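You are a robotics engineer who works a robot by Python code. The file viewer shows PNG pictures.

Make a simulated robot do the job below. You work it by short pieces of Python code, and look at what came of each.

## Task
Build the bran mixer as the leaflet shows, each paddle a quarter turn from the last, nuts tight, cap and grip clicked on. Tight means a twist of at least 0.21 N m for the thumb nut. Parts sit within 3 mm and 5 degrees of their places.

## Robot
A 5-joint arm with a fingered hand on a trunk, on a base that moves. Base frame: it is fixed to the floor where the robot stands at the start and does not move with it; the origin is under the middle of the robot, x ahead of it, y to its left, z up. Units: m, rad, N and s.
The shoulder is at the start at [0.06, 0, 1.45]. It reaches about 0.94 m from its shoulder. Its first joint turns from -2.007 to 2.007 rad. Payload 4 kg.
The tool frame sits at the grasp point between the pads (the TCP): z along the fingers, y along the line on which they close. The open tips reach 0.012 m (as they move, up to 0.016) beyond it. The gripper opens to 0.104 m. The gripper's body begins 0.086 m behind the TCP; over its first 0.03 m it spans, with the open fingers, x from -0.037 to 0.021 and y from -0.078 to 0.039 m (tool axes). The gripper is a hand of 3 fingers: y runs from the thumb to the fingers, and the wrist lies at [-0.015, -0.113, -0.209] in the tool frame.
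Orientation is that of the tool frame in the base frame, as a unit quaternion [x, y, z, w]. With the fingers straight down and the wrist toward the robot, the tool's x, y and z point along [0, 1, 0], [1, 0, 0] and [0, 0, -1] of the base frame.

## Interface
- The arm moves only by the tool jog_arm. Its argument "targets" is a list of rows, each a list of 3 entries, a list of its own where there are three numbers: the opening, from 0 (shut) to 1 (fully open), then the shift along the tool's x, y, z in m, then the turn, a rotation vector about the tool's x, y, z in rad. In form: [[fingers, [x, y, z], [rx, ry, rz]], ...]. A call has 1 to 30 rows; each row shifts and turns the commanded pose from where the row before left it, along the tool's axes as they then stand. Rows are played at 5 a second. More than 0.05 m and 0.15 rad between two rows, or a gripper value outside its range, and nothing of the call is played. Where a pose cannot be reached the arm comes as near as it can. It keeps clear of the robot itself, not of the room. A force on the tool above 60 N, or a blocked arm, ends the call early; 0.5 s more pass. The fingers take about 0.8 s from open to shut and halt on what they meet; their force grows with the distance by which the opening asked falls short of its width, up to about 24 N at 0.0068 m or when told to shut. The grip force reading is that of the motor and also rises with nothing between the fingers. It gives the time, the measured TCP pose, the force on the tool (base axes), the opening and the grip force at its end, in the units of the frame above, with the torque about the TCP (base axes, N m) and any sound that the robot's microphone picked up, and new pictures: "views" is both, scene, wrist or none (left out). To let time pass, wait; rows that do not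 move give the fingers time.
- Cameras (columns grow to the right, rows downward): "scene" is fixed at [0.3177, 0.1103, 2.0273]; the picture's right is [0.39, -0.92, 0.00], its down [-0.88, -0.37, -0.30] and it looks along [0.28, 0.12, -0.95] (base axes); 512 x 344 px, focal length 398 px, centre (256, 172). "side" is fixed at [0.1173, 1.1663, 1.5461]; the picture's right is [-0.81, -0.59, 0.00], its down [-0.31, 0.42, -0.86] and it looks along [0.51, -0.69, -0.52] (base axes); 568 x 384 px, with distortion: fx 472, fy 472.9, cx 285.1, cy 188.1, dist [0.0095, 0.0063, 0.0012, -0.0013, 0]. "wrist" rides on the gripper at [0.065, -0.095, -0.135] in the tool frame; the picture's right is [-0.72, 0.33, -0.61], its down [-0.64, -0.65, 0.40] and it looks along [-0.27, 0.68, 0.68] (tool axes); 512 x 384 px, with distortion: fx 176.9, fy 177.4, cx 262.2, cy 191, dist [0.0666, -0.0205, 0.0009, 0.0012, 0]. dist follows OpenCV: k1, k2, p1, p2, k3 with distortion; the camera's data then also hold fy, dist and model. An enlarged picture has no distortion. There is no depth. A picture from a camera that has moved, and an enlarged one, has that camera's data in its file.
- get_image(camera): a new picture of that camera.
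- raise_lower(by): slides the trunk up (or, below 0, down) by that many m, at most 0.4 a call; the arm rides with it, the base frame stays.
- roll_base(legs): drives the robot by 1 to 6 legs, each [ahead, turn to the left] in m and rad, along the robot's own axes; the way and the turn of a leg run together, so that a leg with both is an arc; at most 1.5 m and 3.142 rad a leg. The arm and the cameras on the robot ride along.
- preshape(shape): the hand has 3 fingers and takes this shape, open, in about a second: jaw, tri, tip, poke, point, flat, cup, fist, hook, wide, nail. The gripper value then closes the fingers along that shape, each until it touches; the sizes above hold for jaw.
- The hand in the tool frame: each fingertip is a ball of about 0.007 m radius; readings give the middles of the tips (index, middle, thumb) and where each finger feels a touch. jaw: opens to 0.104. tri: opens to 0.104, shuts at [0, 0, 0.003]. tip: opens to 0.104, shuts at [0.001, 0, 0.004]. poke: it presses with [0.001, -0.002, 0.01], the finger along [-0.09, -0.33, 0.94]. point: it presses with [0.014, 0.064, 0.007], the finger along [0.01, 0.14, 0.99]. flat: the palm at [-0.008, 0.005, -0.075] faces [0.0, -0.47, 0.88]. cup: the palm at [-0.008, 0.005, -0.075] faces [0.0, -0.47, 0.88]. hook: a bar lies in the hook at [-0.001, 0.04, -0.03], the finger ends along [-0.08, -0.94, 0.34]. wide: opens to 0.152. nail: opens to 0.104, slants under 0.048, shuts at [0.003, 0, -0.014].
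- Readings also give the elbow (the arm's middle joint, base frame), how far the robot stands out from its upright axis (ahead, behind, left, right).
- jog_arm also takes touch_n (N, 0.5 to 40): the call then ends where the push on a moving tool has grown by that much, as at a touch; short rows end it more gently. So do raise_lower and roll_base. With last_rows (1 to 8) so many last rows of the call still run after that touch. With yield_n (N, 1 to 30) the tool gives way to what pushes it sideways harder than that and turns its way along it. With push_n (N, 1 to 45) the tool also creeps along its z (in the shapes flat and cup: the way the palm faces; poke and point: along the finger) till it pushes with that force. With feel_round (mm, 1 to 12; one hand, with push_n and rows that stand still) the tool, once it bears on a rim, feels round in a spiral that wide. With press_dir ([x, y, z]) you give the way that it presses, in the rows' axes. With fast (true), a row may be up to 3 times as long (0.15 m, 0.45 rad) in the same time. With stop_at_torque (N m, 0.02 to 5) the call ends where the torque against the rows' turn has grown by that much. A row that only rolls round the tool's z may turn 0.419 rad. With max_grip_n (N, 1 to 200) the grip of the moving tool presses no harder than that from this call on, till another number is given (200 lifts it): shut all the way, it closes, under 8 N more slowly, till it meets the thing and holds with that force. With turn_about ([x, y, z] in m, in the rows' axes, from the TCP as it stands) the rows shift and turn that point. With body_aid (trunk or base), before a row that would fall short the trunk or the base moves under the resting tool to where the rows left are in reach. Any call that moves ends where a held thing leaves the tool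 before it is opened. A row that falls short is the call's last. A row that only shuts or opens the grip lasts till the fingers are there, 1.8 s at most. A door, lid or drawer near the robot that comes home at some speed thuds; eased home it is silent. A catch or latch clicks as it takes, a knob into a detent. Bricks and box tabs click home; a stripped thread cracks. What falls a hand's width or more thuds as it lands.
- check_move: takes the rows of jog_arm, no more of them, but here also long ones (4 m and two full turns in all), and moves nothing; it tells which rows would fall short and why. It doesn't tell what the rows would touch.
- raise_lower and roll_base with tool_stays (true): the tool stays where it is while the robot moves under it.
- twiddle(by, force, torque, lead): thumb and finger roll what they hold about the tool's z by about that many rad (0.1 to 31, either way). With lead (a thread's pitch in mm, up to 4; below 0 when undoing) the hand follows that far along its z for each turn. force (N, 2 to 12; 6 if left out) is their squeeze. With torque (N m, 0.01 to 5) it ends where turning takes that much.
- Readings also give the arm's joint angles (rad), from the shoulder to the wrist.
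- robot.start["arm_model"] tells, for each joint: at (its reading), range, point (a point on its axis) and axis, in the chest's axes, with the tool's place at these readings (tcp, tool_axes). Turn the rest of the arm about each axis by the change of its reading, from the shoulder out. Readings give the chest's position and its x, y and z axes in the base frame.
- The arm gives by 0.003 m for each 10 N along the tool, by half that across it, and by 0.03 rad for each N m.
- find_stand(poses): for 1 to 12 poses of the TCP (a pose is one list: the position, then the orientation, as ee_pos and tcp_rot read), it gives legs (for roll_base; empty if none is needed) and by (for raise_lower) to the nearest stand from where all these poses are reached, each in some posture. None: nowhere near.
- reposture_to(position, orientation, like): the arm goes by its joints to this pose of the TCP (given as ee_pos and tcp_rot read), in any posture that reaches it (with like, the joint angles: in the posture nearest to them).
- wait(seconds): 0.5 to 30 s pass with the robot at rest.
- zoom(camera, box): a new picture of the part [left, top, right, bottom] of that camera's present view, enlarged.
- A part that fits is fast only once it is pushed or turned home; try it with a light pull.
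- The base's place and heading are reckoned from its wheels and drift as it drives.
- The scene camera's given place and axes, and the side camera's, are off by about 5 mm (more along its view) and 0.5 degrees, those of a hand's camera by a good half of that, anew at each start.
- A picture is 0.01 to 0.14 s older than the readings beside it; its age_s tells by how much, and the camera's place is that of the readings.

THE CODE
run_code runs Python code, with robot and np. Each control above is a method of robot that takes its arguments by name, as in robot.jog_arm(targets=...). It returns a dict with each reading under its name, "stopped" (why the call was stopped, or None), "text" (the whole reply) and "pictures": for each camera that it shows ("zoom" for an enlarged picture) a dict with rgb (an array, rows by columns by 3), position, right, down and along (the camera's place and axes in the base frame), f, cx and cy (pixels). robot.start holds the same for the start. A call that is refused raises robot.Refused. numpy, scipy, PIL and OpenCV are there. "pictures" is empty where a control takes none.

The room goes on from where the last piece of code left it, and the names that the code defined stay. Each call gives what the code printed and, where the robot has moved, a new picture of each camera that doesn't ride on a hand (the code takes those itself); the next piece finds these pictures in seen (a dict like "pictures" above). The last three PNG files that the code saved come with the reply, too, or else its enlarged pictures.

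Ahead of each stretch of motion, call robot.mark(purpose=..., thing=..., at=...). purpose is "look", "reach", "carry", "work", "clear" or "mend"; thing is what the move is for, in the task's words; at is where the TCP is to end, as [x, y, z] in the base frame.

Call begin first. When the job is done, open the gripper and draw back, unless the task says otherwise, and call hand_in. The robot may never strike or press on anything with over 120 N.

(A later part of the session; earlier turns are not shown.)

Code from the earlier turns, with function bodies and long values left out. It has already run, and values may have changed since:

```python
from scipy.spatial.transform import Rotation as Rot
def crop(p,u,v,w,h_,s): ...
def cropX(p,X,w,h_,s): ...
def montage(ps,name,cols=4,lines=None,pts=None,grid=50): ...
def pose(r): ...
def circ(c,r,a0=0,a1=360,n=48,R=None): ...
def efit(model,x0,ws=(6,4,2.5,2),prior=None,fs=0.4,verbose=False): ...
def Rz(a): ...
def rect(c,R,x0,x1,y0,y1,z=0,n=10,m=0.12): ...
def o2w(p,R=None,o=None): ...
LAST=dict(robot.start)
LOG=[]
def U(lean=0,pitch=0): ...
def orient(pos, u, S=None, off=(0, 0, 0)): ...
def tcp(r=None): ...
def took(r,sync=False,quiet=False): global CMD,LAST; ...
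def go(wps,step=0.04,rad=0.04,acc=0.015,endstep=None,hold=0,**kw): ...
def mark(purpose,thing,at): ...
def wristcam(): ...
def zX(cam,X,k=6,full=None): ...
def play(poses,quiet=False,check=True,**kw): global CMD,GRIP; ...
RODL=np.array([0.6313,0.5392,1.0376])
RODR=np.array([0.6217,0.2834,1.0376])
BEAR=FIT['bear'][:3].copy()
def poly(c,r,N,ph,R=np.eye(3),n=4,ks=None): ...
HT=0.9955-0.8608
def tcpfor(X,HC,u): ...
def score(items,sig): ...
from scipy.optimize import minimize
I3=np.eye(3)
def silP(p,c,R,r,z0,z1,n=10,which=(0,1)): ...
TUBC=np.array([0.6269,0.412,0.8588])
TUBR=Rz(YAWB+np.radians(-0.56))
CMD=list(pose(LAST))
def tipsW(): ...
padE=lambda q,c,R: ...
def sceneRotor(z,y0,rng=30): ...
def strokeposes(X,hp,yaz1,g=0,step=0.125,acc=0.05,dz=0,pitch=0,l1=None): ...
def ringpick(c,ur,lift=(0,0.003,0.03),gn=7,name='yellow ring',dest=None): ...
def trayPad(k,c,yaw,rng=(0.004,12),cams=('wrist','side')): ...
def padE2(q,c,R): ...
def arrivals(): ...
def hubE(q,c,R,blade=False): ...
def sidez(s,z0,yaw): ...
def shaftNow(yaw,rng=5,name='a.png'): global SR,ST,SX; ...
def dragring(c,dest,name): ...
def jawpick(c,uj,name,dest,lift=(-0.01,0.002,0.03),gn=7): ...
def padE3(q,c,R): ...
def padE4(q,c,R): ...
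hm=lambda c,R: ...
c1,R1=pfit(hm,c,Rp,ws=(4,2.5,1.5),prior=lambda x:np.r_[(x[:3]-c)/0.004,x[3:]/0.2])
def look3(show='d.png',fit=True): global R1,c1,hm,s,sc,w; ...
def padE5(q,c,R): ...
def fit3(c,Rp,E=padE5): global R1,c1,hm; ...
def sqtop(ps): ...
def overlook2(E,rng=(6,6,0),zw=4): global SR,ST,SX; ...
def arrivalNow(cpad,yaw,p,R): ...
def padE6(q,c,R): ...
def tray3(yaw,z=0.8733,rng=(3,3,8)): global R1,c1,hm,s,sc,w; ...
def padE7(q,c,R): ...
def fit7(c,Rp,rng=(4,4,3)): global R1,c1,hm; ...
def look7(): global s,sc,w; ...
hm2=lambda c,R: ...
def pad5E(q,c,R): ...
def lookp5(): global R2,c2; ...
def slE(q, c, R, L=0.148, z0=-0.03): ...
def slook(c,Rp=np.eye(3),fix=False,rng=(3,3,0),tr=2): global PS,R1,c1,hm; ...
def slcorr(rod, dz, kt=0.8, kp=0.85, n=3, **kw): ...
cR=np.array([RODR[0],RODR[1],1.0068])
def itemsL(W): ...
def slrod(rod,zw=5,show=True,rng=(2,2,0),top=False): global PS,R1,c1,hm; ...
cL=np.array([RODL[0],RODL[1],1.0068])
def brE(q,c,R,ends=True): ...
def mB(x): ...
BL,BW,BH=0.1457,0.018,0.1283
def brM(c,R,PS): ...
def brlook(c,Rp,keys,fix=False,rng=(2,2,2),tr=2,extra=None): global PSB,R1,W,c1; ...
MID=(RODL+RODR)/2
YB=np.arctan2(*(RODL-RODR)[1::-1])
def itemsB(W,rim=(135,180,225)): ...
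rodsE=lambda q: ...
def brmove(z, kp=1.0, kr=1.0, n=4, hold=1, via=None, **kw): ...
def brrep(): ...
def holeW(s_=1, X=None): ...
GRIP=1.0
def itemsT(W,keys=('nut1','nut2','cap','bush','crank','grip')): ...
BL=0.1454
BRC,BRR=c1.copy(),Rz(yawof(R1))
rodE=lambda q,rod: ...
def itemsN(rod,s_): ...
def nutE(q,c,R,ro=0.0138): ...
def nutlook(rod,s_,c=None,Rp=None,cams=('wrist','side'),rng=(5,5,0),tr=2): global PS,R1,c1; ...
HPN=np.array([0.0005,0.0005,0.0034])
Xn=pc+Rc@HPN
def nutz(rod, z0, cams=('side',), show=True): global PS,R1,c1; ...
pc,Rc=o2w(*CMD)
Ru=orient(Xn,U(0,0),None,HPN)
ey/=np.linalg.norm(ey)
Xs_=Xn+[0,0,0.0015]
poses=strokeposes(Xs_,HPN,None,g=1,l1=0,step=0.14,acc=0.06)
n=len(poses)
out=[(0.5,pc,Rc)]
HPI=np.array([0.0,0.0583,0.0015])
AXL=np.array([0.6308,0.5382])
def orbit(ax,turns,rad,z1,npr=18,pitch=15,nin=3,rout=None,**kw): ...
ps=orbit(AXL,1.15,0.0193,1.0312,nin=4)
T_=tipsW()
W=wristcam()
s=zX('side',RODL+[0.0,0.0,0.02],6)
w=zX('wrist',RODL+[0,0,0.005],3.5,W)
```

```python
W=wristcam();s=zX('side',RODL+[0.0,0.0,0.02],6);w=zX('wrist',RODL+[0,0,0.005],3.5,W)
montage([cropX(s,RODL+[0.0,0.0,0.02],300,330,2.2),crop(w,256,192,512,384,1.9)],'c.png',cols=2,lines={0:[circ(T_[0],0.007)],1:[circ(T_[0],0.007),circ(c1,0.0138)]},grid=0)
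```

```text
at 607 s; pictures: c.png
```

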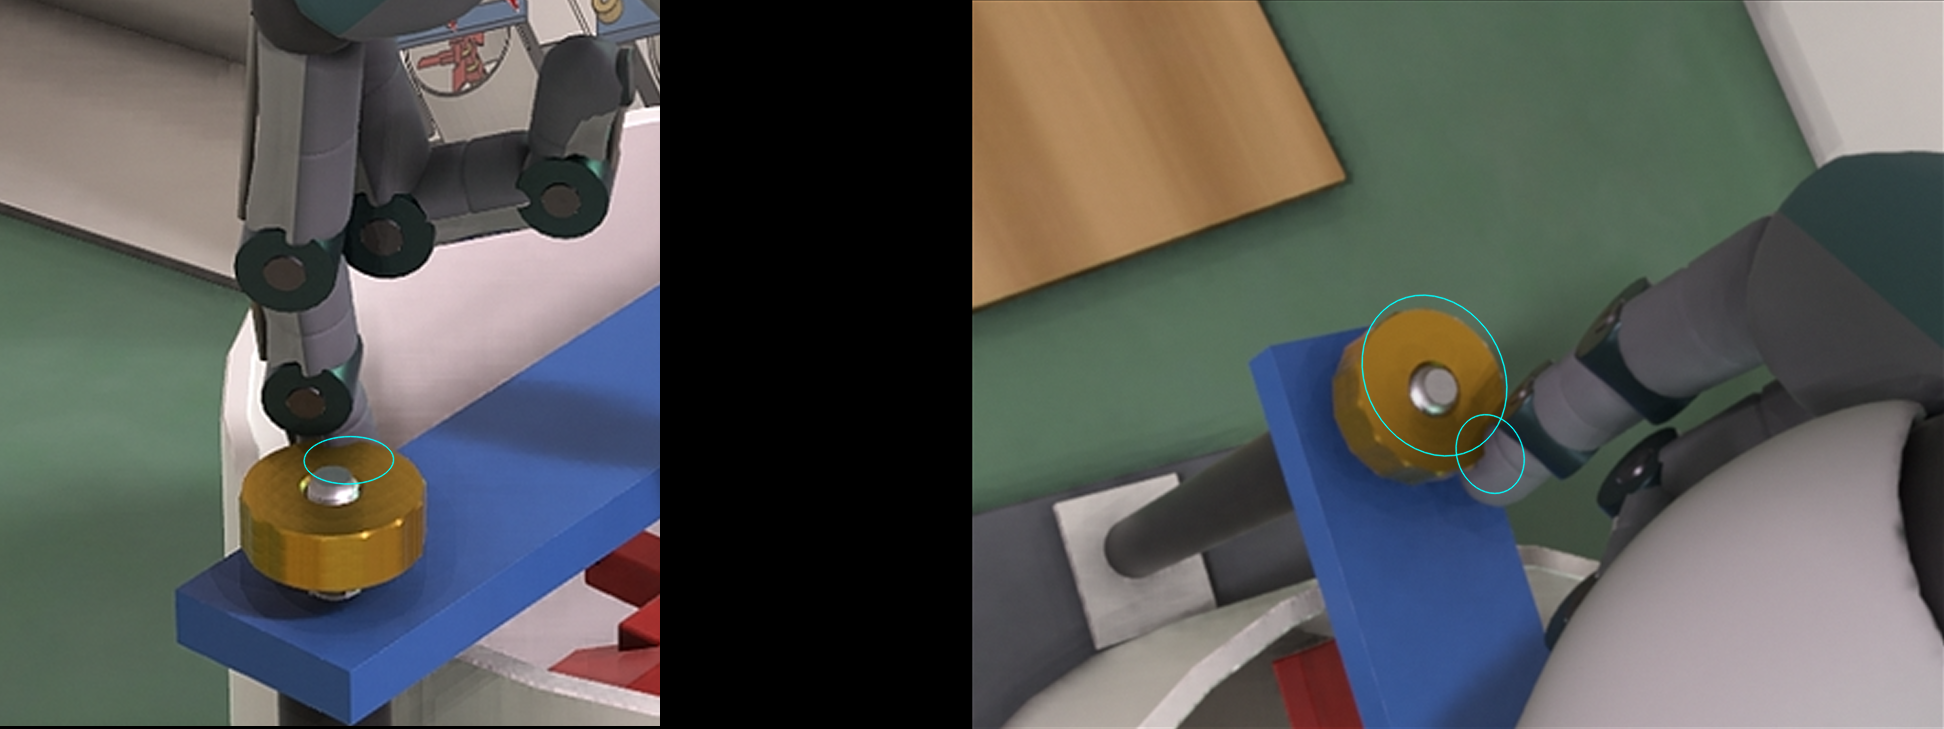

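```python
def hula(Xc,n,z1,g=0.32,A=0.016,B=0.0042,C=0.007,npr=12,lead=True,tail=True):
    # pads brush opposite sides of the rim in turn (clockwise from above); Xc is the commanded pinch centre
    R=orient(Xc,U(0,0),None,HPN);ey=R[:,1].copy();ey[2]=0;ey/=np.linalg.norm(ey);ex=np.array([-ey[1],ey[0],0]);out=[]
    pts=[(0.35*A,0.0),(0.8*A,0.0005),(A,0)] if lead else []
    for k in range(1,n*npr+1):
        f=2*np.pi*k/npr;pts.append((A*np.cos(f),-np.sin(f)*(B+C*np.cos(f)**2)))
    if tail:pts+=[(0.7*A,0),(0.25*A,0),(0,0)]
    for k,(x,y) in enumerate(pts):
        X=Xc+ex*x+ey*y;X[2]=Xc[2]+(z1-Xc[2])*(k+1)/len(pts);R=orient(X,U(0,0),None,HPN);out.append((g,X-R@HPN,R))
    return out
print(Xn)
pc,Rc=o2w(*CMD);Xc=np.array([Xn[0],Xn[1],1.0315]);q=tcpfor(Xc,HPN,U(0,0))
r=go([(pc+[0.002,-0.003,0.018],None,1.0),(q+[0,0,0.02],U(0,0),0.36),(q,U(0,0),0.33)],step=0.014,rad=0.012,acc=0.006,endstep=0.004,hold=1)
T_=tipsW();print(LAST['fingertips'],(T_[0]+T_[2])/2)
W=wristcam();s=zX('side',RODL,6);w=zX('wrist',RODL,4,W);zt=nutz(RODL,1.0355,show=False)
montage([cropX(s,RODL,300,220,2.8),crop(w,256,192,512,384,1.6)],'c.png',cols=2,lines={0:[circ(T_[0],0.007),circ(T_[2],0.007)],1:[circ(T_[0],0.007),circ(T_[2],0.007),circ(c1,0.0138)]},grid=0)
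```

```text
[0.6308 0.5383 1.0319]
t 612.6 tcp [0.6295 0.5379 1.033 ] lean/pitch [0.11 0.2 ] yaz 34.59 F [0.0, 0.2, 0.1] M [0.0, 0.02, -0.03] gap 0.0344 0.0 stop None {}
[[0.0, 0.0218, 0.0043], [-0.0086, -0.0039, -0.0484], [-0.0004, -0.0241, 0.0021]] [0.6286 0.537  1.0298]
nut top 1.03544 side 0.01
at 613 s; pictures: scene, side, c.png
```

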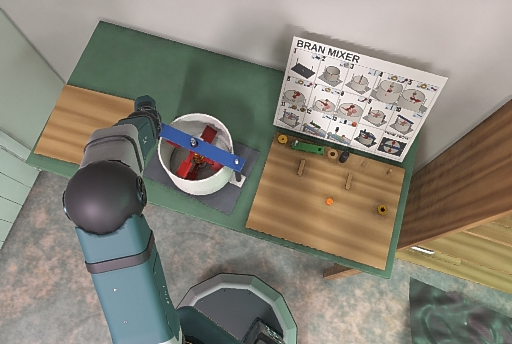

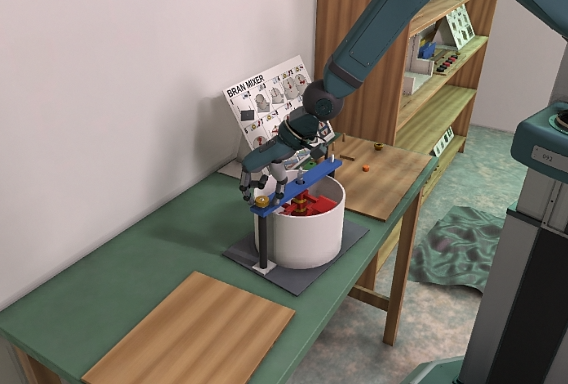

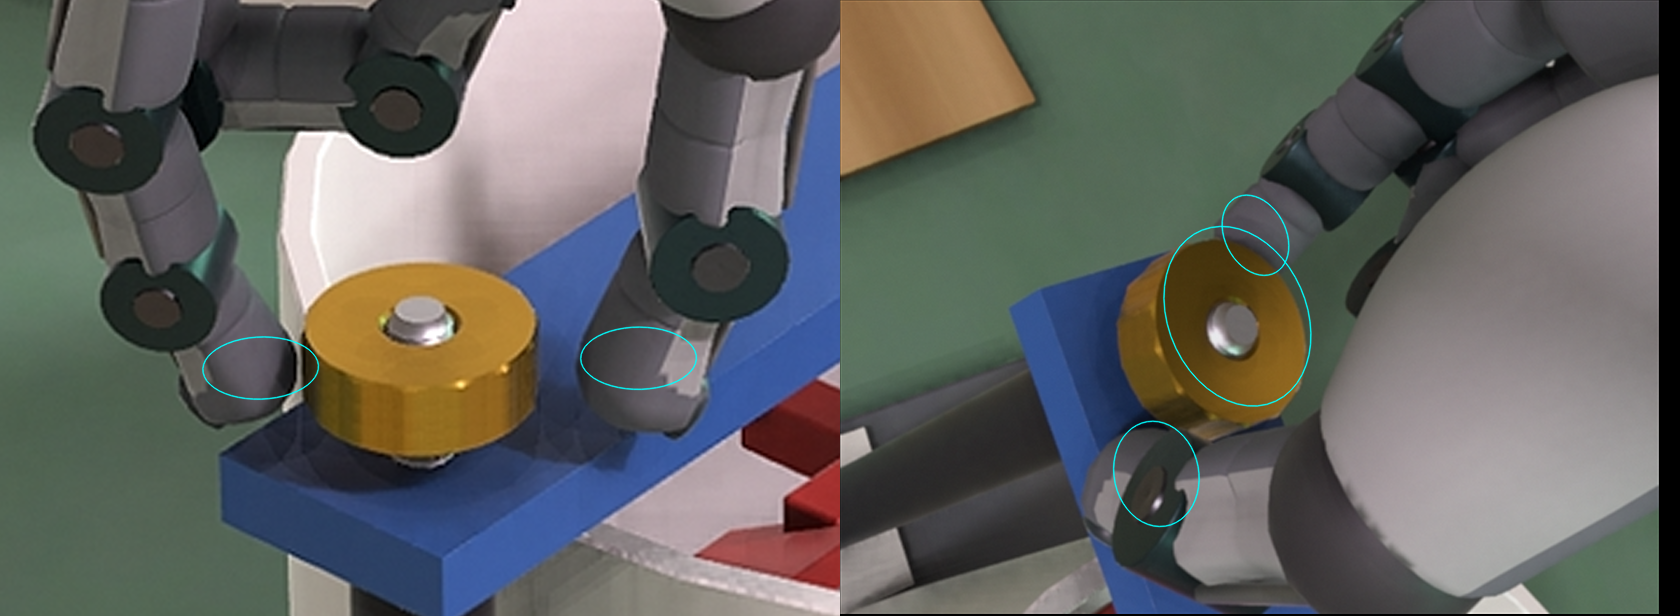

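```python
R=orient(Xc,U(0,0),None,HPN);ey=R[:,1].copy()
Xc=Xc+ey*0.0009;Xc[2]=1.0312
r=play(hula(Xc,2,1.0302,g=0.33,B=0.0052,C=0.007,tail=False));print(LAST['fingertips'])
zt=nutz(RODL,1.0345)
```

```text
t 618.4 tcp [0.6211 0.552  1.0321] lean/pitch [0.1 0.2] yaz 36.03 F [0.3, 0.3, 0.1] M [-0.03, -0.02, 0.0] gap 0.0336 0.1 stop None {}
[[0.0001, 0.0233, 0.0045], [-0.0088, -0.0033, -0.0476], [0.0003, -0.0253, 0.0033]]
nut top 1.03547 side -0.01
at 618 s; pictures: scene, side, a.png
```

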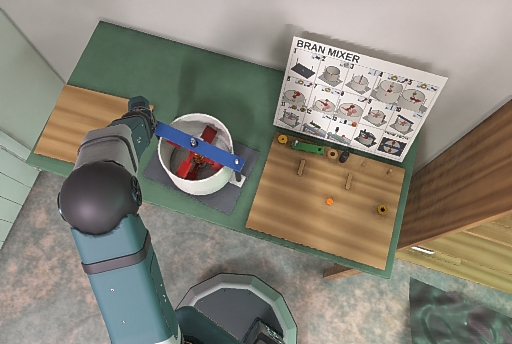

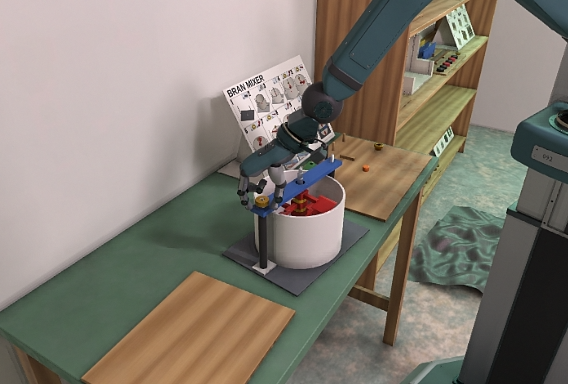

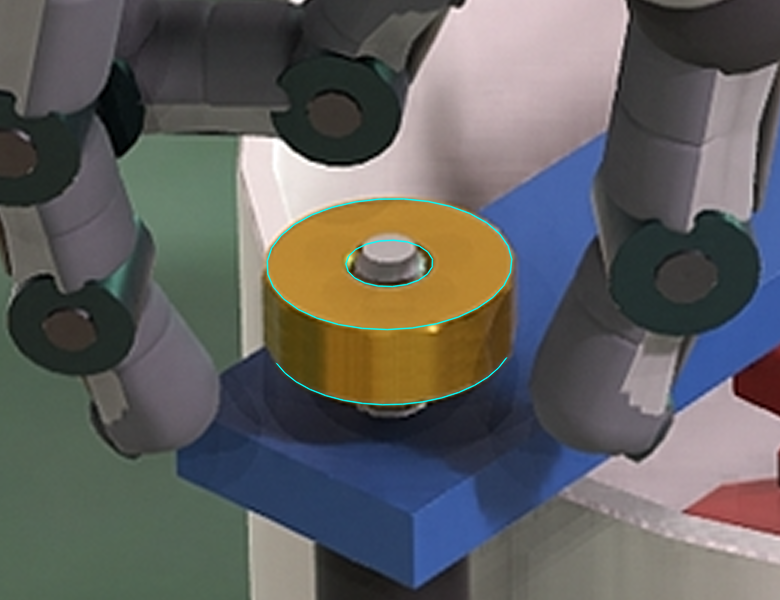

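```python
LS=52
def swingto(X,l1,g,step=0.14,acc=0.06):
    return strokeposes(X,HPN,None,g=g,step=step,acc=acc,l1=l1)
Xc=np.array([0.6308,0.5383,1.032])
r=play(swingto(Xc,LS,0.36))
T_=tipsW();print(LAST['fingertips'],(T_[0]+T_[2])/2)
W=wristcam();s=zX('side',RODL,6);w=zX('wrist',RODL,4,W);sc=zX('scene',RODL,6)
L_=[circ(T_[0],0.007),circ(T_[2],0.007),circ(c1,0.0138)]
montage([cropX(s,RODL,240,220,2.6),crop(w,256,192,420,384,1.5),cropX(sc,RODL,200,200,3)],'c.png',cols=3,lines={0:L_,1:L_,2:L_},grid=0)
```

```text
t 621.2 tcp [0.628  0.5386 1.0342] lean/pitch [52.27  0.35] yaz 85.01 F [0.2, 0.1, 0.2] M [0.0, 0.01, 0.0] gap 0.0368 0.0 stop None {}
[[0.0001, 0.0266, 0.0036], [-0.0088, -0.0033, -0.0476], [-0.0002, -0.0271, 0.0031]] [0.6306 0.5381 1.0321]
at 621 s; pictures: scene, side, c.png
```

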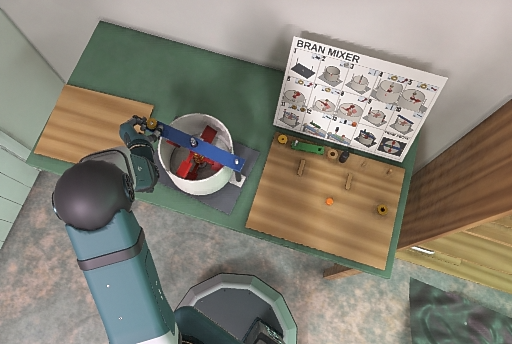

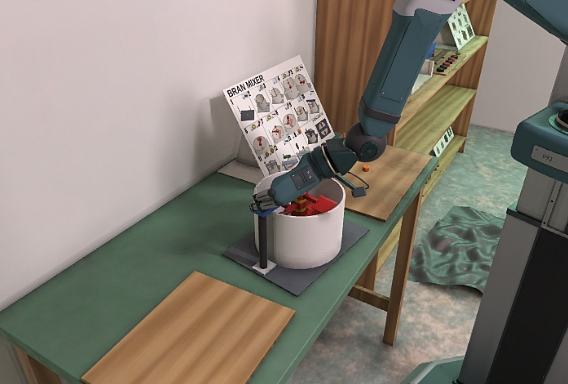

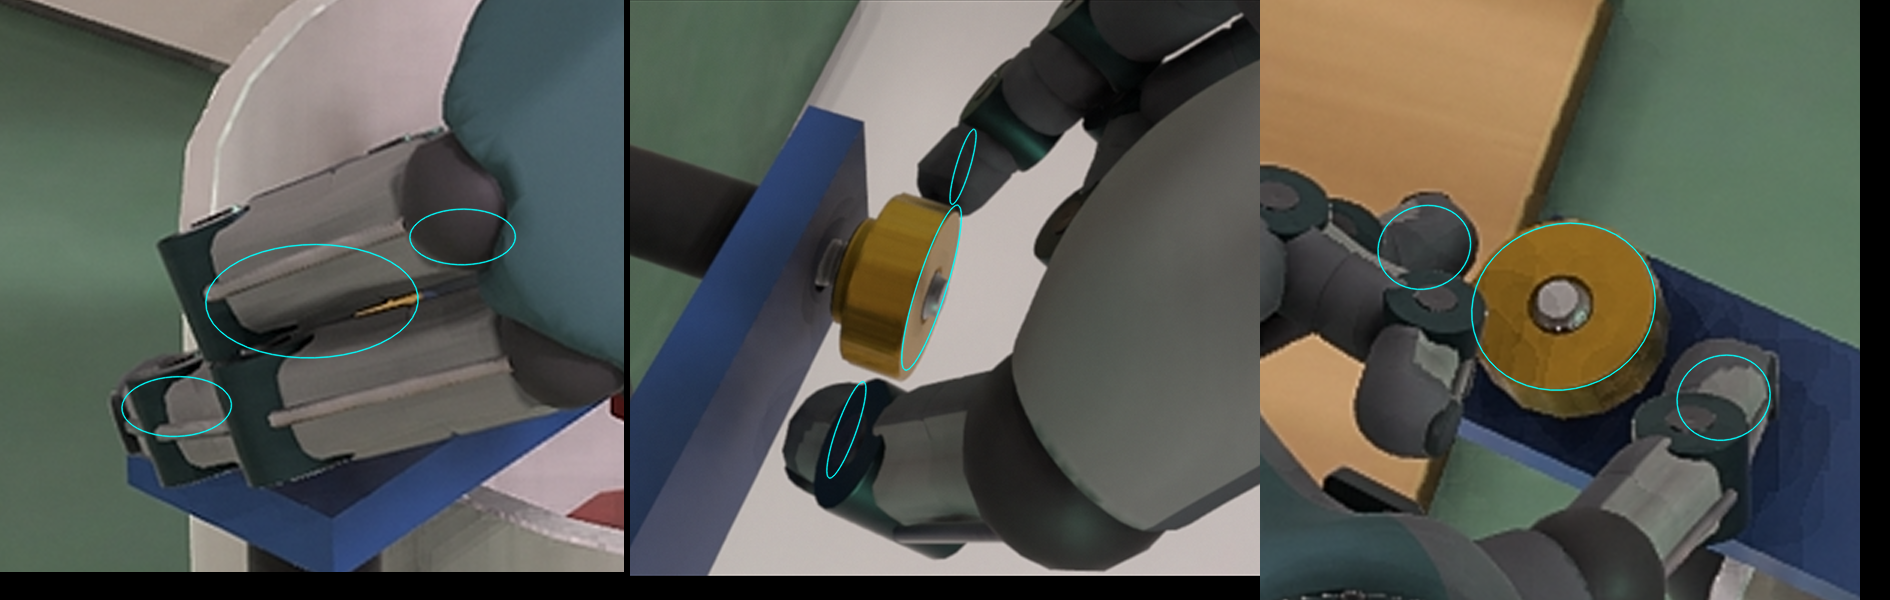

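```python
Xc=np.array([0.6306,0.5386,1.0312])
def turnstroke(X,l1=-52,gn=10,dz=-0.0003,**kw):
    ps=strokeposes(X,HPN,None,g=0,step=0.14,acc=0.06,l1=l1,dz=dz)
    return play([(0,*o2w(*CMD))]+ps,max_grip_n=gn,check=False,**kw)
r=turnstroke(Xc,touch_n=10);print(LAST['fingertips'])
zt=nutz(RODL,1.0352)
```

```text
t 626.7 tcp [0.6283 0.5369 1.031 ] lean/pitch [-51.72  -0.14] yaz -13.96 F [1.8, -2.6, 0.5] M [-0.04, -0.02, -0.01] gap 0.0212 9.9 stop None {'touch': [[-0.0004, 0.0141, 0.0037], None, [0.0013, -0.0138, 0.0032]]}
[[0.0003, 0.0181, 0.004], [-0.008, -0.0031, -0.059], [0.0007, -0.0183, 0.0029]]
nut top 1.03529 side -0.09
at 627 s; pictures: scene, side, a.png
```

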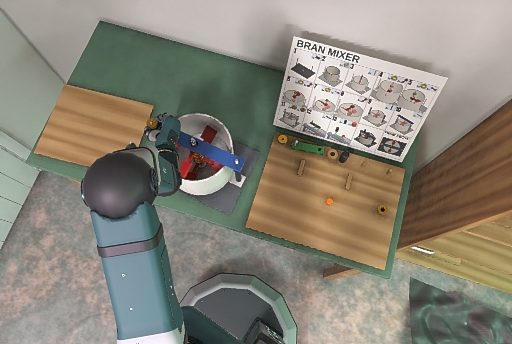

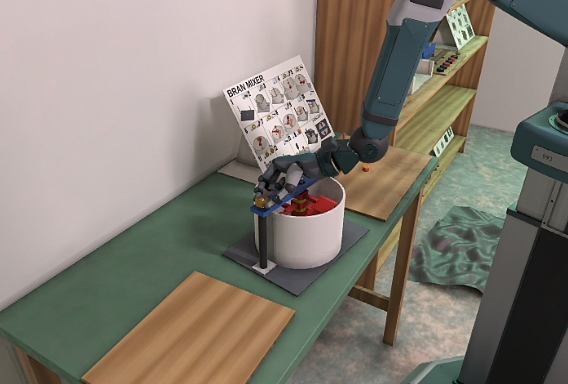

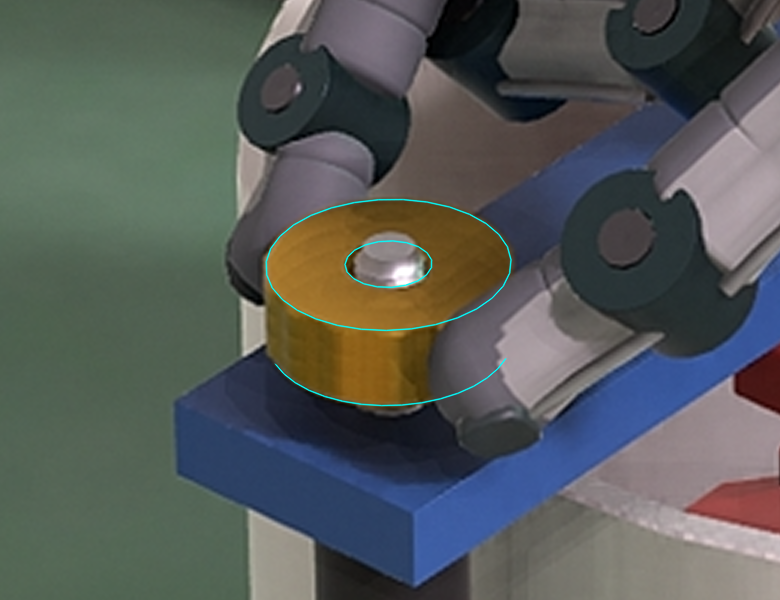

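```python
def strokeline(X0,X1,l0,l1,g,step=0.14,acc=0.06):
    T=np.linspace(0,1,80)
    def at(t):
        Y=X0+(X1-X0)*t;R=orient(Y,U(l0+(l1-l0)*t,0),None,HPN);return Y-R@HPN,R
    Rs=[at(t)[1] for t in T];s=np.r_[0,np.cumsum([Rot.from_matrix(a.T@b).magnitude()+1e-9 for a,b in zip(Rs,Rs[1:])])]
    for n in range(1,99):
        i=np.arange(n);v=np.minimum(np.minimum((i+1)*acc,(n-i)*acc),step)
        if v.sum()>=s[-1]:break
    return [(g,*at(np.interp(x,s,T))) for x in np.cumsum(v)*s[-1]/v.sum()]
def cycle(XA,XB,zt,go_=0.35,gn=10,la=52,lb=-52,**kw):
    # open, swing back, close, turn clockwise
    pc,Rc=o2w(*CMD);u_=Rc.T@[0,0,-1.];l0=np.degrees(np.arctan2(u_[0],u_[2]));X0=pc+Rc@HPN
    A=np.r_[XA,max(zt-0.0042,1.0282)];B=np.r_[XB,max(zt-0.0045,1.0282)]
    r=play([(go_,pc,Rc)]+strokeline(X0,A,l0,la,go_,step=0.22,acc=0.09),fast=True,quiet=True,check=False)
    if r['stopped']:print(r['text']);return r
    return play([(0,*o2w(*CMD))]+strokeline(A,B,la,lb,0),max_grip_n=gn,check=False,**kw)
XA,XB=np.array([0.6306,0.5386]),np.array([0.631,0.5379]);ZL=[zt]
for i in range(3):
    r=cycle(XA,XB,zt,touch_n=12)
    zt=nutz(RODL,zt,show=(i==2));ZL.append(zt)
    if r['stopped']:break
```

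```text
t 636.2 tcp [0.6287 0.5347 1.0306] lean/pitch [-51.75  -0.35] yaz -13.88 F [0.7, -0.6, 0.2] M [-0.01, -0.03, 0.0] gap 0.0204 10.3 stop None {'touch': [[0.0, 0.0128, 0.0033], None, [0.0008, -0.0131, 0.0037]]}
nut top 1.03482 side -0.12
t 645.6 tcp [0.6302 0.5356 1.0303] lean/pitch [-51.54  -0.13] yaz -14.03 F [1.9, -0.7, 0.8] M [-0.07, -0.05, 0.05] gap 0.0202 10.4 stop None {'touch': [[-0.0005, 0.013, 0.004], None, [-0.0001, -0.0144, 0.0027]]}
nut top 1.03453 side -0.07
t 654.6 tcp [0.628  0.5357 1.0293] lean/pitch [-51.44  -0.17] yaz -13.77 F [0.1, 0.9, 0.4] M [-0.04, -0.02, 0.03] gap 0.0216 10.2 stop None {'touch': [[0.0002, 0.0132, 0.0043], None, [0.0, -0.0134, 0.0034]]}
nut top 1.03417 side -0.07
at 655 s; pictures: scene, side, a.png
```

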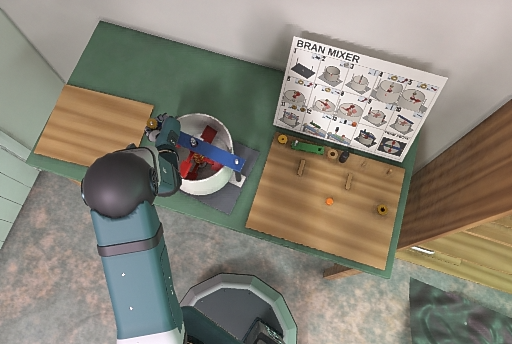

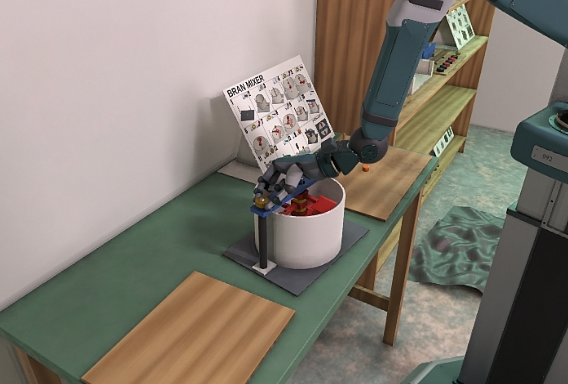

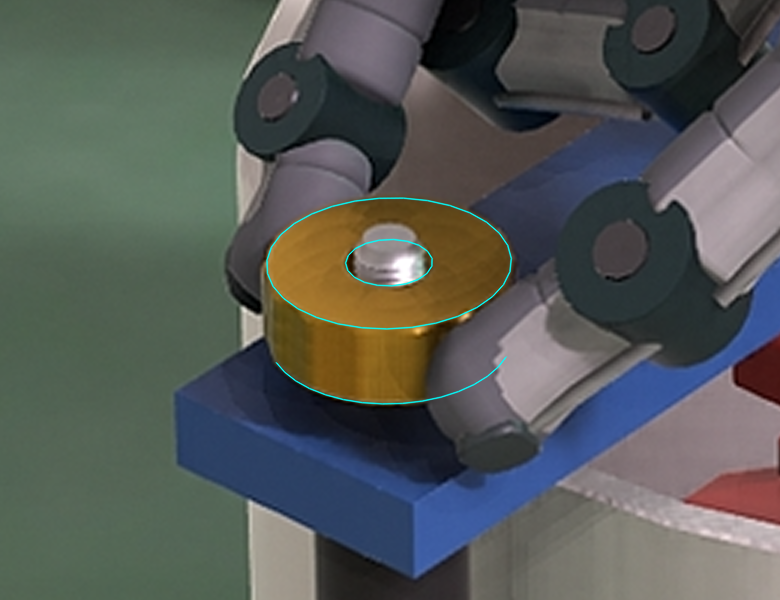

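```python
for i in range(7):
    r=cycle(XA,XB,zt)
    zt=nutz(RODL,zt,show=True);ZL.append(zt)
    if r['stopped'] or abs(r['moment'][2])>0.1 or zt<1.0317:break
print(LAST['fingertips'])
```

```text
t 664.1 tcp [0.6295 0.5369 1.0284] lean/pitch [-51.72  -0.14] yaz -13.96 F [2.4, -0.3, 1.9] M [-0.05, 0.0, 0.02] gap 0.0207 10.0 stop None {'touch': [[0.0, 0.0145, 0.0046], None, [-0.0001, -0.0128, 0.0025]]}
nut top 1.03399 side -0.05
t 673.6 tcp [0.6296 0.5363 1.0274] lean/pitch [-52.01  -0.36] yaz -13.98 F [2.0, 1.7, 3.4] M [-0.01, -0.03, 0.0] gap 0.0224 9.8 stop None {'touch': [[-0.0012, 0.0138, 0.005], None, [0.0008, -0.0136, 0.003]]}
nut top 1.03367 side -0.04
t 681.4 tcp [0.6245 0.5431 1.0287] lean/pitch [22.94 -0.  ] yaz 64.71 F [-0.5, 0.8, -0.4] M [-0.01, -0.02, 0.01] gap 0.0025 7.6 stop stopped in row 8: the held thing left the tool; the commanded pose is now the measured one {}
nut top 1.02685 side -0.09
[[0.0017, 0.0076, 0.0028], [-0.0087, -0.0025, -0.0573], [0.0, -0.0027, 0.0021]]
at 681 s; pictures: scene, side, a.png
```

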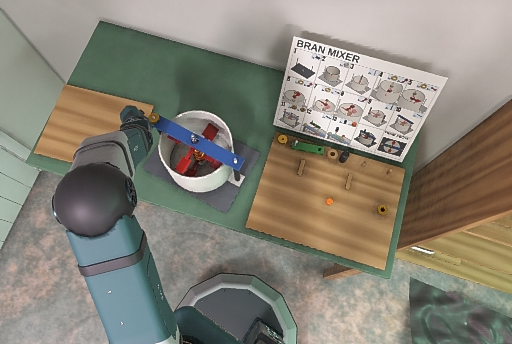

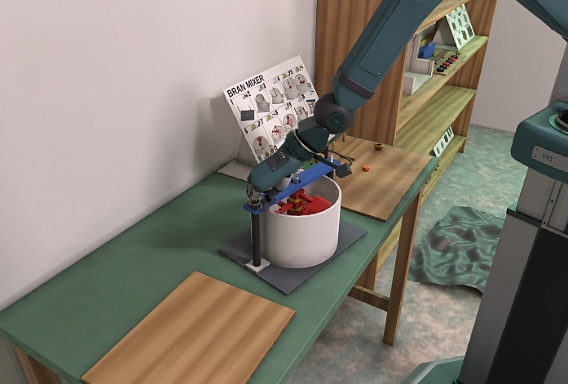

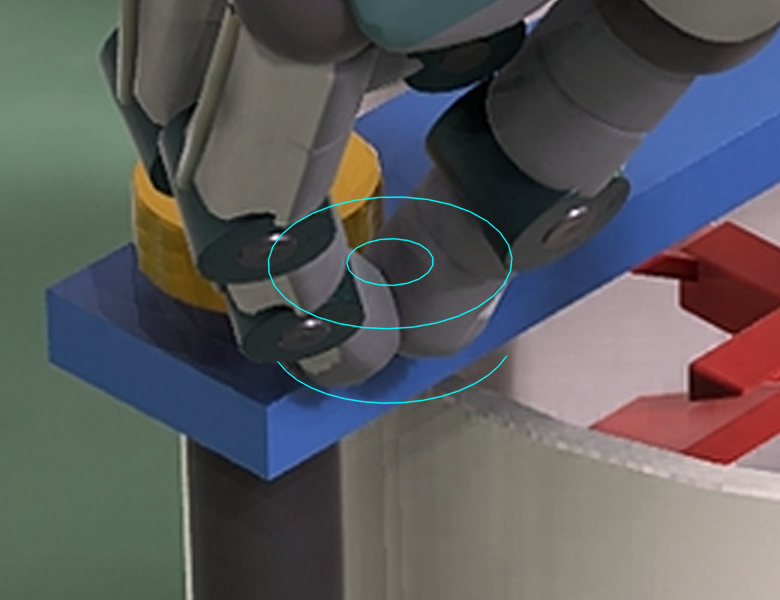

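```python
for L in LOG[-8:]:
    p_,R_=o2w(*pose(L));u_=R_.T@[0,0,-1.];print(L['t'],(p_+R_@HPN).round(4),np.degrees(np.arctan2(u_[0],u_[2])).round(1),L['ft_force'],L['moment'],L['finger_gap'],L['finger_force'],L['fingertips'],L.get('touch'),[k for k in L if 'sound' in k])
print(LAST['text'])
s=zX('side',MID-[0,0,0.07],2.2);sc=zX('scene',MID-[0,0,0.05],3)
L_=rect(BRC,BRR,-BL,BL,-BW,BW,n=20)+[circ(RODL,0.004),circ(RODR,0.004)]+poly(TUBC+[0,0,HT],0.1026,32,0,TUBR,4,range(32))
montage([crop(s,284,192,568,384,1.6),crop(sc,256,172,512,344,1.8)],'c.png',cols=2,lines={0:L_,1:L_},grid=0)
```

```text
649.7 [0.6298 0.5398 1.0268] 52.3 [-0.8, 0.8, 0.5] [0.01, 0.01, -0.02] 0.0359 0.1 [[0.0007, 0.0264, 0.0035], [-0.0087, -0.0042, -0.0467], [-0.0002, -0.0271, 0.003]] None []
654.6 [0.6292 0.5384 1.0275] -51.4 [0.1, 0.9, 0.4] [-0.04, -0.02, 0.03] 0.0216 10.2 [[-0.0001, 0.0174, 0.0038], [-0.0086, -0.003, -0.058], [0.0001, -0.0183, 0.003]] [[0.0002, 0.0132, 0.0043], None, [0.0, -0.0134, 0.0034]] []
658.7 [0.6289 0.5398 1.0269] 52.3 [-0.3, -0.6, -0.7] [0.02, 0.01, -0.02] 0.0364 0.1 [[0.0001, 0.0245, 0.0043], [-0.0089, -0.0046, -0.0472], [0.0007, -0.0264, 0.0032]] None []
664.1 [0.6307 0.5396 1.0266] -51.7 [2.4, -0.3, 1.9] [-0.05, 0.0, 0.02] 0.0207 10.0 [[0.0001, 0.0179, 0.0051], [-0.0081, -0.0027, -0.0599], [-0.0003, -0.0183, 0.0031]] [[0.0, 0.0145, 0.0046], None, [-0.0001, -0.0128, 0.0025]] []
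668.2 [0.6281 0.5389 1.0259] 52.4 [-0.3, -0.4, 0.4] [0.02, 0.01, -0.04] 0.0372 0.0 [[-0.0002, 0.0249, 0.0042], [-0.0088, -0.0037, -0.0467], [0.0002, -0.0258, 0.0031]] None []
673.6 [0.6308 0.539  1.0257] -52.0 [2.0, 1.7, 3.4] [-0.01, -0.03, 0.0] 0.0224 9.8 [[-0.0003, 0.0181, 0.0041], [-0.008, -0.0024, -0.0578], [0.0008, -0.0191, 0.003]] [[-0.0012, 0.0138, 0.005], None, [0.0008, -0.0136, 0.003]] []
678.6 [0.6278 0.5424 1.0253] 51.9 [-0.5, 0.0, 0.5] [-0.01, 0.0, 0.02] 0.0361 0.1 [[0.0005, 0.0244, 0.0048], [-0.0091, -0.0038, -0.0463], [-0.0007, -0.0264, 0.0027]] None []
681.4 [0.6255 0.5432 1.0253] 22.9 [-0.5, 0.8, -0.4] [-0.01, -0.02, 0.01] 0.0025 7.6 [[0.0017, 0.0076, 0.0028], [-0.0087, -0.0025, -0.0573], [0.0, -0.0027, 0.0021]] None []
t: 681.4
ee_pos: [0.6262, 0.5478, 1.0302]
tcp_rot: [0.217, 0.956, -0.044, 0.194]
ft_force: [-0.5, 0.8, -0.4]
moment: [-0.01, -0.02, 0.01]
finger_gap: 0.0025
finger_force: 7.6
shape: tip
fingertips: [[0.0017, 0.0076, 0.0028], [-0.0087, -0.0025, -0.0573], [0.0, -0.0027, 0.0021]]
joint angles: [0.723, 0.784, 0.0, 1.845, 0.0, -0.232, -0.614]
elbow: [0.3544, 0.3489, 1.5191]
joints allow a turn about the tool's z of: [0.0, 0.0]
trunk travel left (down, up): [-0.819, 0.171]
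robot x, y, heading: [0.1285, 0.1308, 1.366]
stands out: [0.558, 0.286, 0.326, 0.424]
chest position: [0.1267, 0.1291, 1.3053]
chest axes: [[0.2015, 0.9795, 0.0], [-0.9795, 0.2015, -0.0001], [-0.0001, 0.0, 1.0]]
stopped in row 8: the held thing left the tool; the commanded pose is now the measured one
at 681 s; pictures: c.png
```

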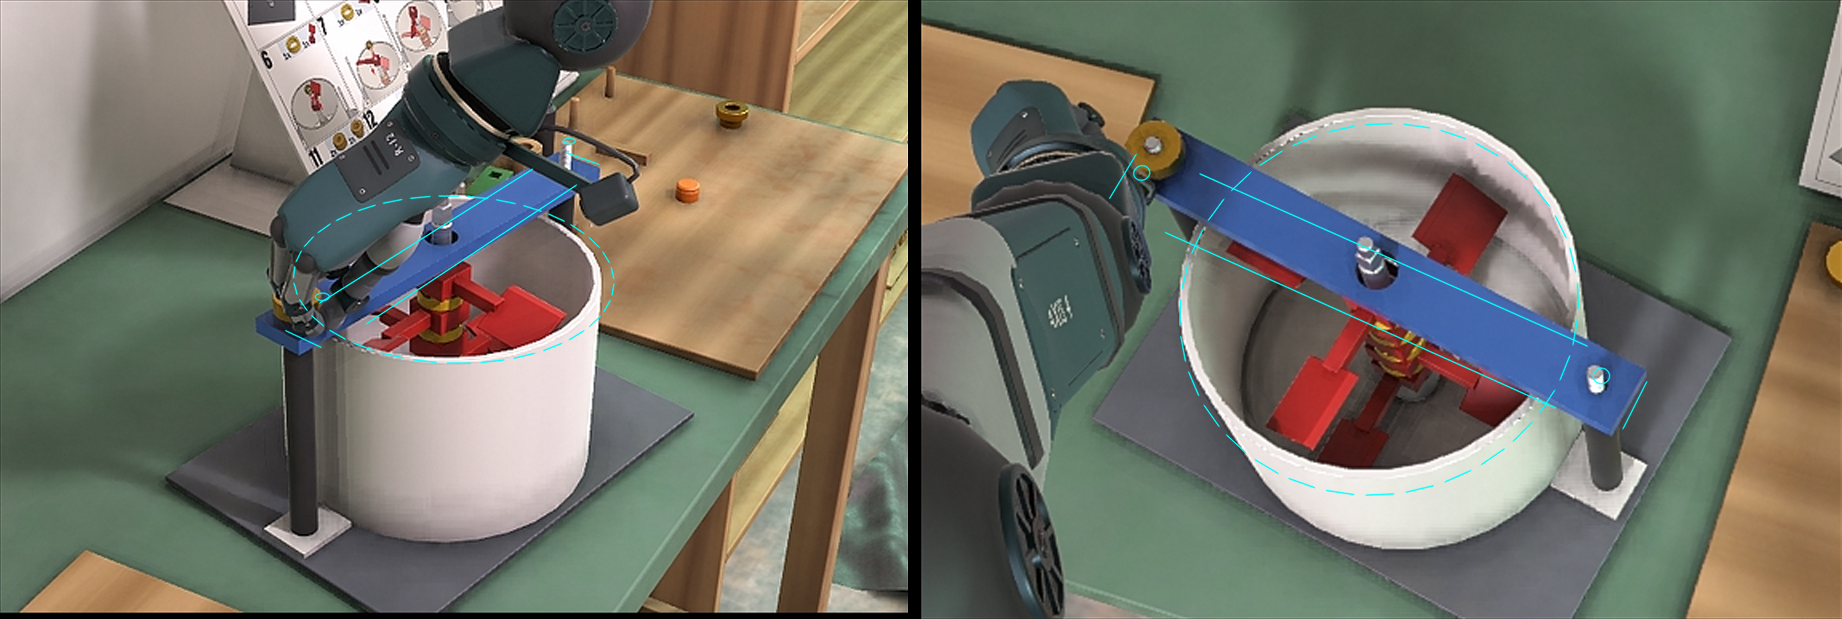

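```python
MIX0=dict(RODL=RODL.copy(),RODR=RODR.copy(),BRC=BRC.copy(),BRR=BRR.copy(),TUBC=TUBC.copy(),TUBR=TUBR.copy(),BEAR=BEAR.copy(),MID=MID.copy(),YB=YB)
MX=np.zeros(3)
def setmix(x):
    global RODL,RODR,BRC,BRR,TUBC,TUBR,BEAR,MID,YB,cL,cR,MX
    Q=Rz(x[2]);m=MIX0['MID'];f=lambda P:Q@(P-m)+m+[x[0],x[1],0]
    RODL,RODR,BRC,TUBC,BEAR,MID=[f(MIX0[k]) for k in('RODL','RODR','BRC','TUBC','BEAR','MID')]
    BRR,TUBR,YB=Q@MIX0['BRR'],Q@MIX0['TUBR'],MIX0['YB']+x[2];cL=np.r_[RODL[:2],1.0068];cR=np.r_[RODR[:2],1.0068];MX=np.array(x)
def mixfit(x0,keys=('cL','cR','sL','sR'),rng=(0.004,1.5),show=True,rods='LR'):
    setmix(x0);PS={k:zX({'s':'side','c':'scene'}[k[0]],(RODL if k[1]=='L' else RODR)-[0,0,0.04 if k[0]=='s' else 0.02],6) for k in keys}
    def m(x):
        setmix(x);o=[]
        for k,q in PS.items():
            rod,cs_=(RODL,cL) if k[1]=='L' else (RODR,cR)
            if k[1] in rods:o+=[(q,circ(rod,0.003,n=16))]*2
            if k[0]=='s' and k[1]=='L':o+=[(q,Q) for Q in silP(q,cs_,I3,0.009,-0.06,-0.025,12)]
            o+=[(q,Q) for _,Q in brM(BRC,BRR,{k:q})[1:]]
        return o
    def sc_(x,sig):
        d={}
        for q,Q in m(x):d.setdefault(id(q),[q,[]])[1].append(Q)
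        return score([(q,np.concatenate(L),1) for q,L in d.values()],sig)
    S_=np.array([.001,.001,.008]);v=np.array(x0)/S_
    for sig in(5,2):v=minimize(lambda v:-sc_(v*S_,sig),v,method='Nelder-Mead',options=dict(initial_simplex=v+np.vstack([np.zeros(3),np.eye(3)*(1.5 if sig>2 else .5)]),maxfev=150)).x
    x=efit(m,v*S_,ws=(2,1.5),verbose=True);L=m(x)
    if show:montage([cropX(q,(RODL if k[1]=='L' else RODR)-[0,0,0.025],240,240,1.9) for k,q in PS.items()],'a.png',cols=4,lines={i:[Q for q_,Q in L if q_ is q] for i,q in enumerate(PS.values())},grid=0)
    print('mixer moved mm',x[:2]*1000,'deg',np.degrees(x[2]),'RODL',RODL,'RODR',RODR);return x
x=mixfit([0.008,0.002,np.radians(-3.4)])
```

```text
med res px 0.7 inl 0.51
mixer moved mm [9.3513 2.9181] deg -3.701103526316389 RODL [0.6489 0.5415 1.0376] RODR [0.6228 0.2869 1.0376]
at 681 s; pictures: a.png
```

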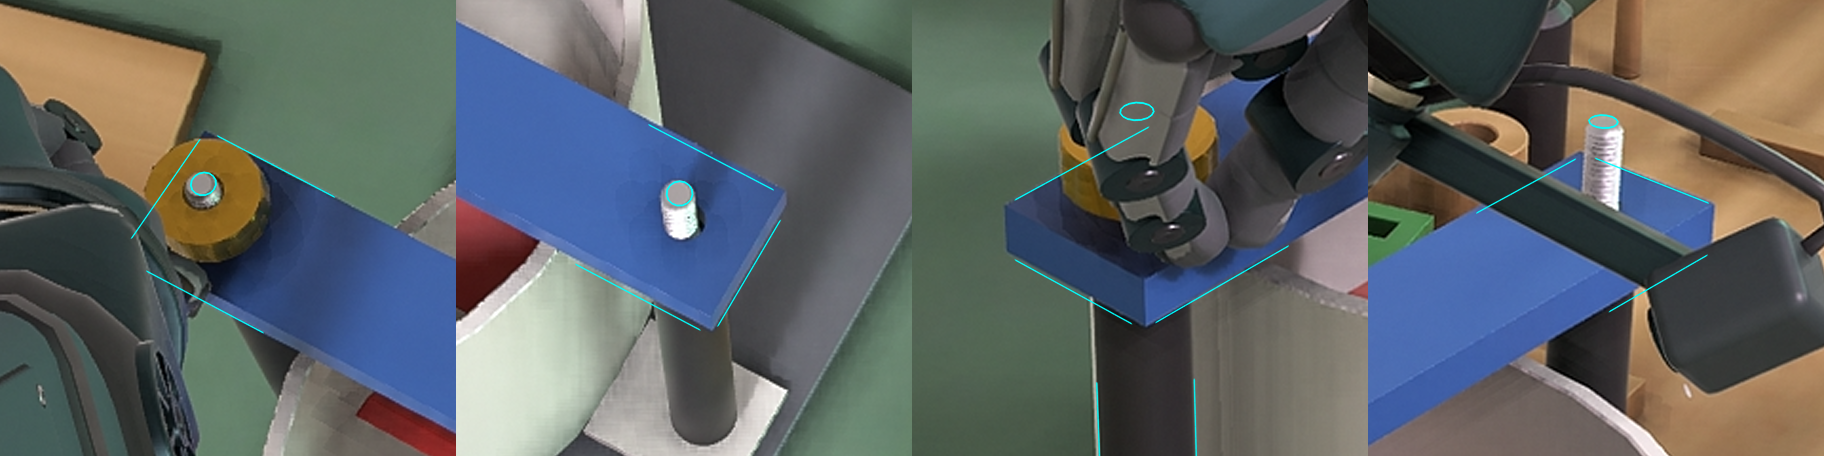

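```python
def rodtop(rod,cams=('scene',),rng=0.003):
    PS=[zX(k,rod,6) for k in cams];g=np.arange(-rng,rng+1e-6,0.0005)
    E=lambda x:circ([x[0],x[1],1.0376],0.003,n=20)
    G=max((score([(q,E([rod[0]+a,rod[1]+b]),1) for q in PS],1.2),a,b) for a in g for b in g)
    x=efit(lambda x:[(q,E(x)) for q in PS],[rod[0]+G[1],rod[1]+G[2]],ws=(2,1.5));return np.r_[x,1.0376],PS
a_,Pa=rodtop(RODL);b_,Pb=rodtop(RODR,('scene','side'))
print(a_,b_,np.linalg.norm(a_-b_),np.degrees(np.arctan2(*(a_-b_)[1::-1])))
montage([cropX(Pa[0],a_,120,120,4),cropX(Pb[0],b_,120,120,4),cropX(Pb[1],b_,120,120,4)],'a.png',cols=3,lines={0:[circ(a_,0.003),circ([a_[0],a_[1],1.0334],0.0138)],1:[circ(b_,0.003)],2:[circ(b_,0.003)]},grid=0)
print(LAST['t'],tcp()[0],o2w(*CMD)[0],GRIP,[t.round(4) for t in tipsW()])
```

```text
[0.6484 0.5425 1.0376] [0.6223 0.287  1.0376] 0.2567381193786606 84.1624510260975
681.4 [0.6245 0.5431 1.0287] [0.6245 0.5431 1.0287] 0.0 [array([0.6274, 0.5502, 1.0254]), array([0.6105, 0.547 , 1.0848]), array([0.6241, 0.5403, 1.0267])]
at 681 s; pictures: a.png
```

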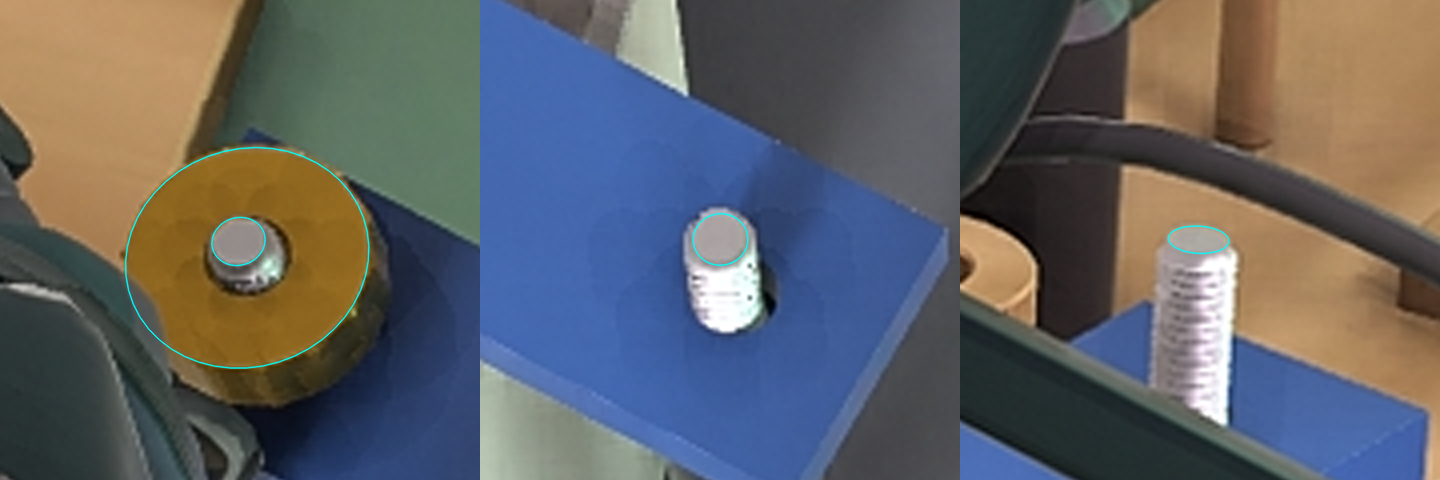

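```python
setmix([0.0089,0.0034,np.radians(-3.69)]);print(RODL,RODR)
def pinchW():
    p,R=tcp();return p+R@HPN
def rebase(k=0.7):
    # trust the reading: pull my copy of the commanded place toward the measured one
    global CMD
    pm,Rm=pose(LAST);e=(pm+Rm@HPN)-(CMD[0]+CMD[1]@HPN);CMD=[CMD[0]+k*e,CMD[1]];return e,np.degrees(Rot.from_matrix(CMD[1].T@Rm).as_rotvec())
XA,XB=np.array([0.6477,0.5413]),np.array([0.648,0.541]);zt=1.0336;LA=48
mark('mend','thumb nut 1',(XA[0],XA[1],1.032))
pc,Rc=o2w(*CMD);X0=pc+Rc@HPN;X1=X0+[-0.003,0,0.0045];R1_=orient(X1,U(23,0),None,HPN)
A=np.r_[XA,1.0298]
r=play([(0.2,X1-R1_@HPN,R1_),(0.38,X1-R1_@HPN,R1_)]+strokeline(X1,A,23,LA,0.38,step=0.09,acc=0.04),touch_n=5)
print(pinchW(),rebase(0))
def pinchlook(rod):
    global W
    T_=tipsW();W=wristcam();w=zX('wrist',rod,4,W);sc=zX('scene',rod,6)
    L_=[circ(T_[0],0.007),circ(T_[2],0.007),circ([rod[0],rod[1],zt],0.0138)]
    montage([crop(w,256,192,460,384,1.6),cropX(sc,rod,220,200,3)],'c.png',cols=2,lines={0:L_,1:L_},grid=0)
pinchlook(RODL)
```

```text
[0.6484 0.542  1.0376] [0.6224 0.2874 1.0376]
t 685.3 tcp [0.6491 0.5392 1.0325] lean/pitch [48.56  0.07] yaz 82.07 F [0.8, 0.0, 0.1] M [0.0, -0.03, -0.01] gap 0.04 0.1 stop None {}
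[0.6513 0.5393 1.0298] (array([ 0.0036, -0.002 ,  0.    ]), array([ 0.1881, -0.56  ,  0.0725]))
at 685 s; pictures: scene, side, c.png
```

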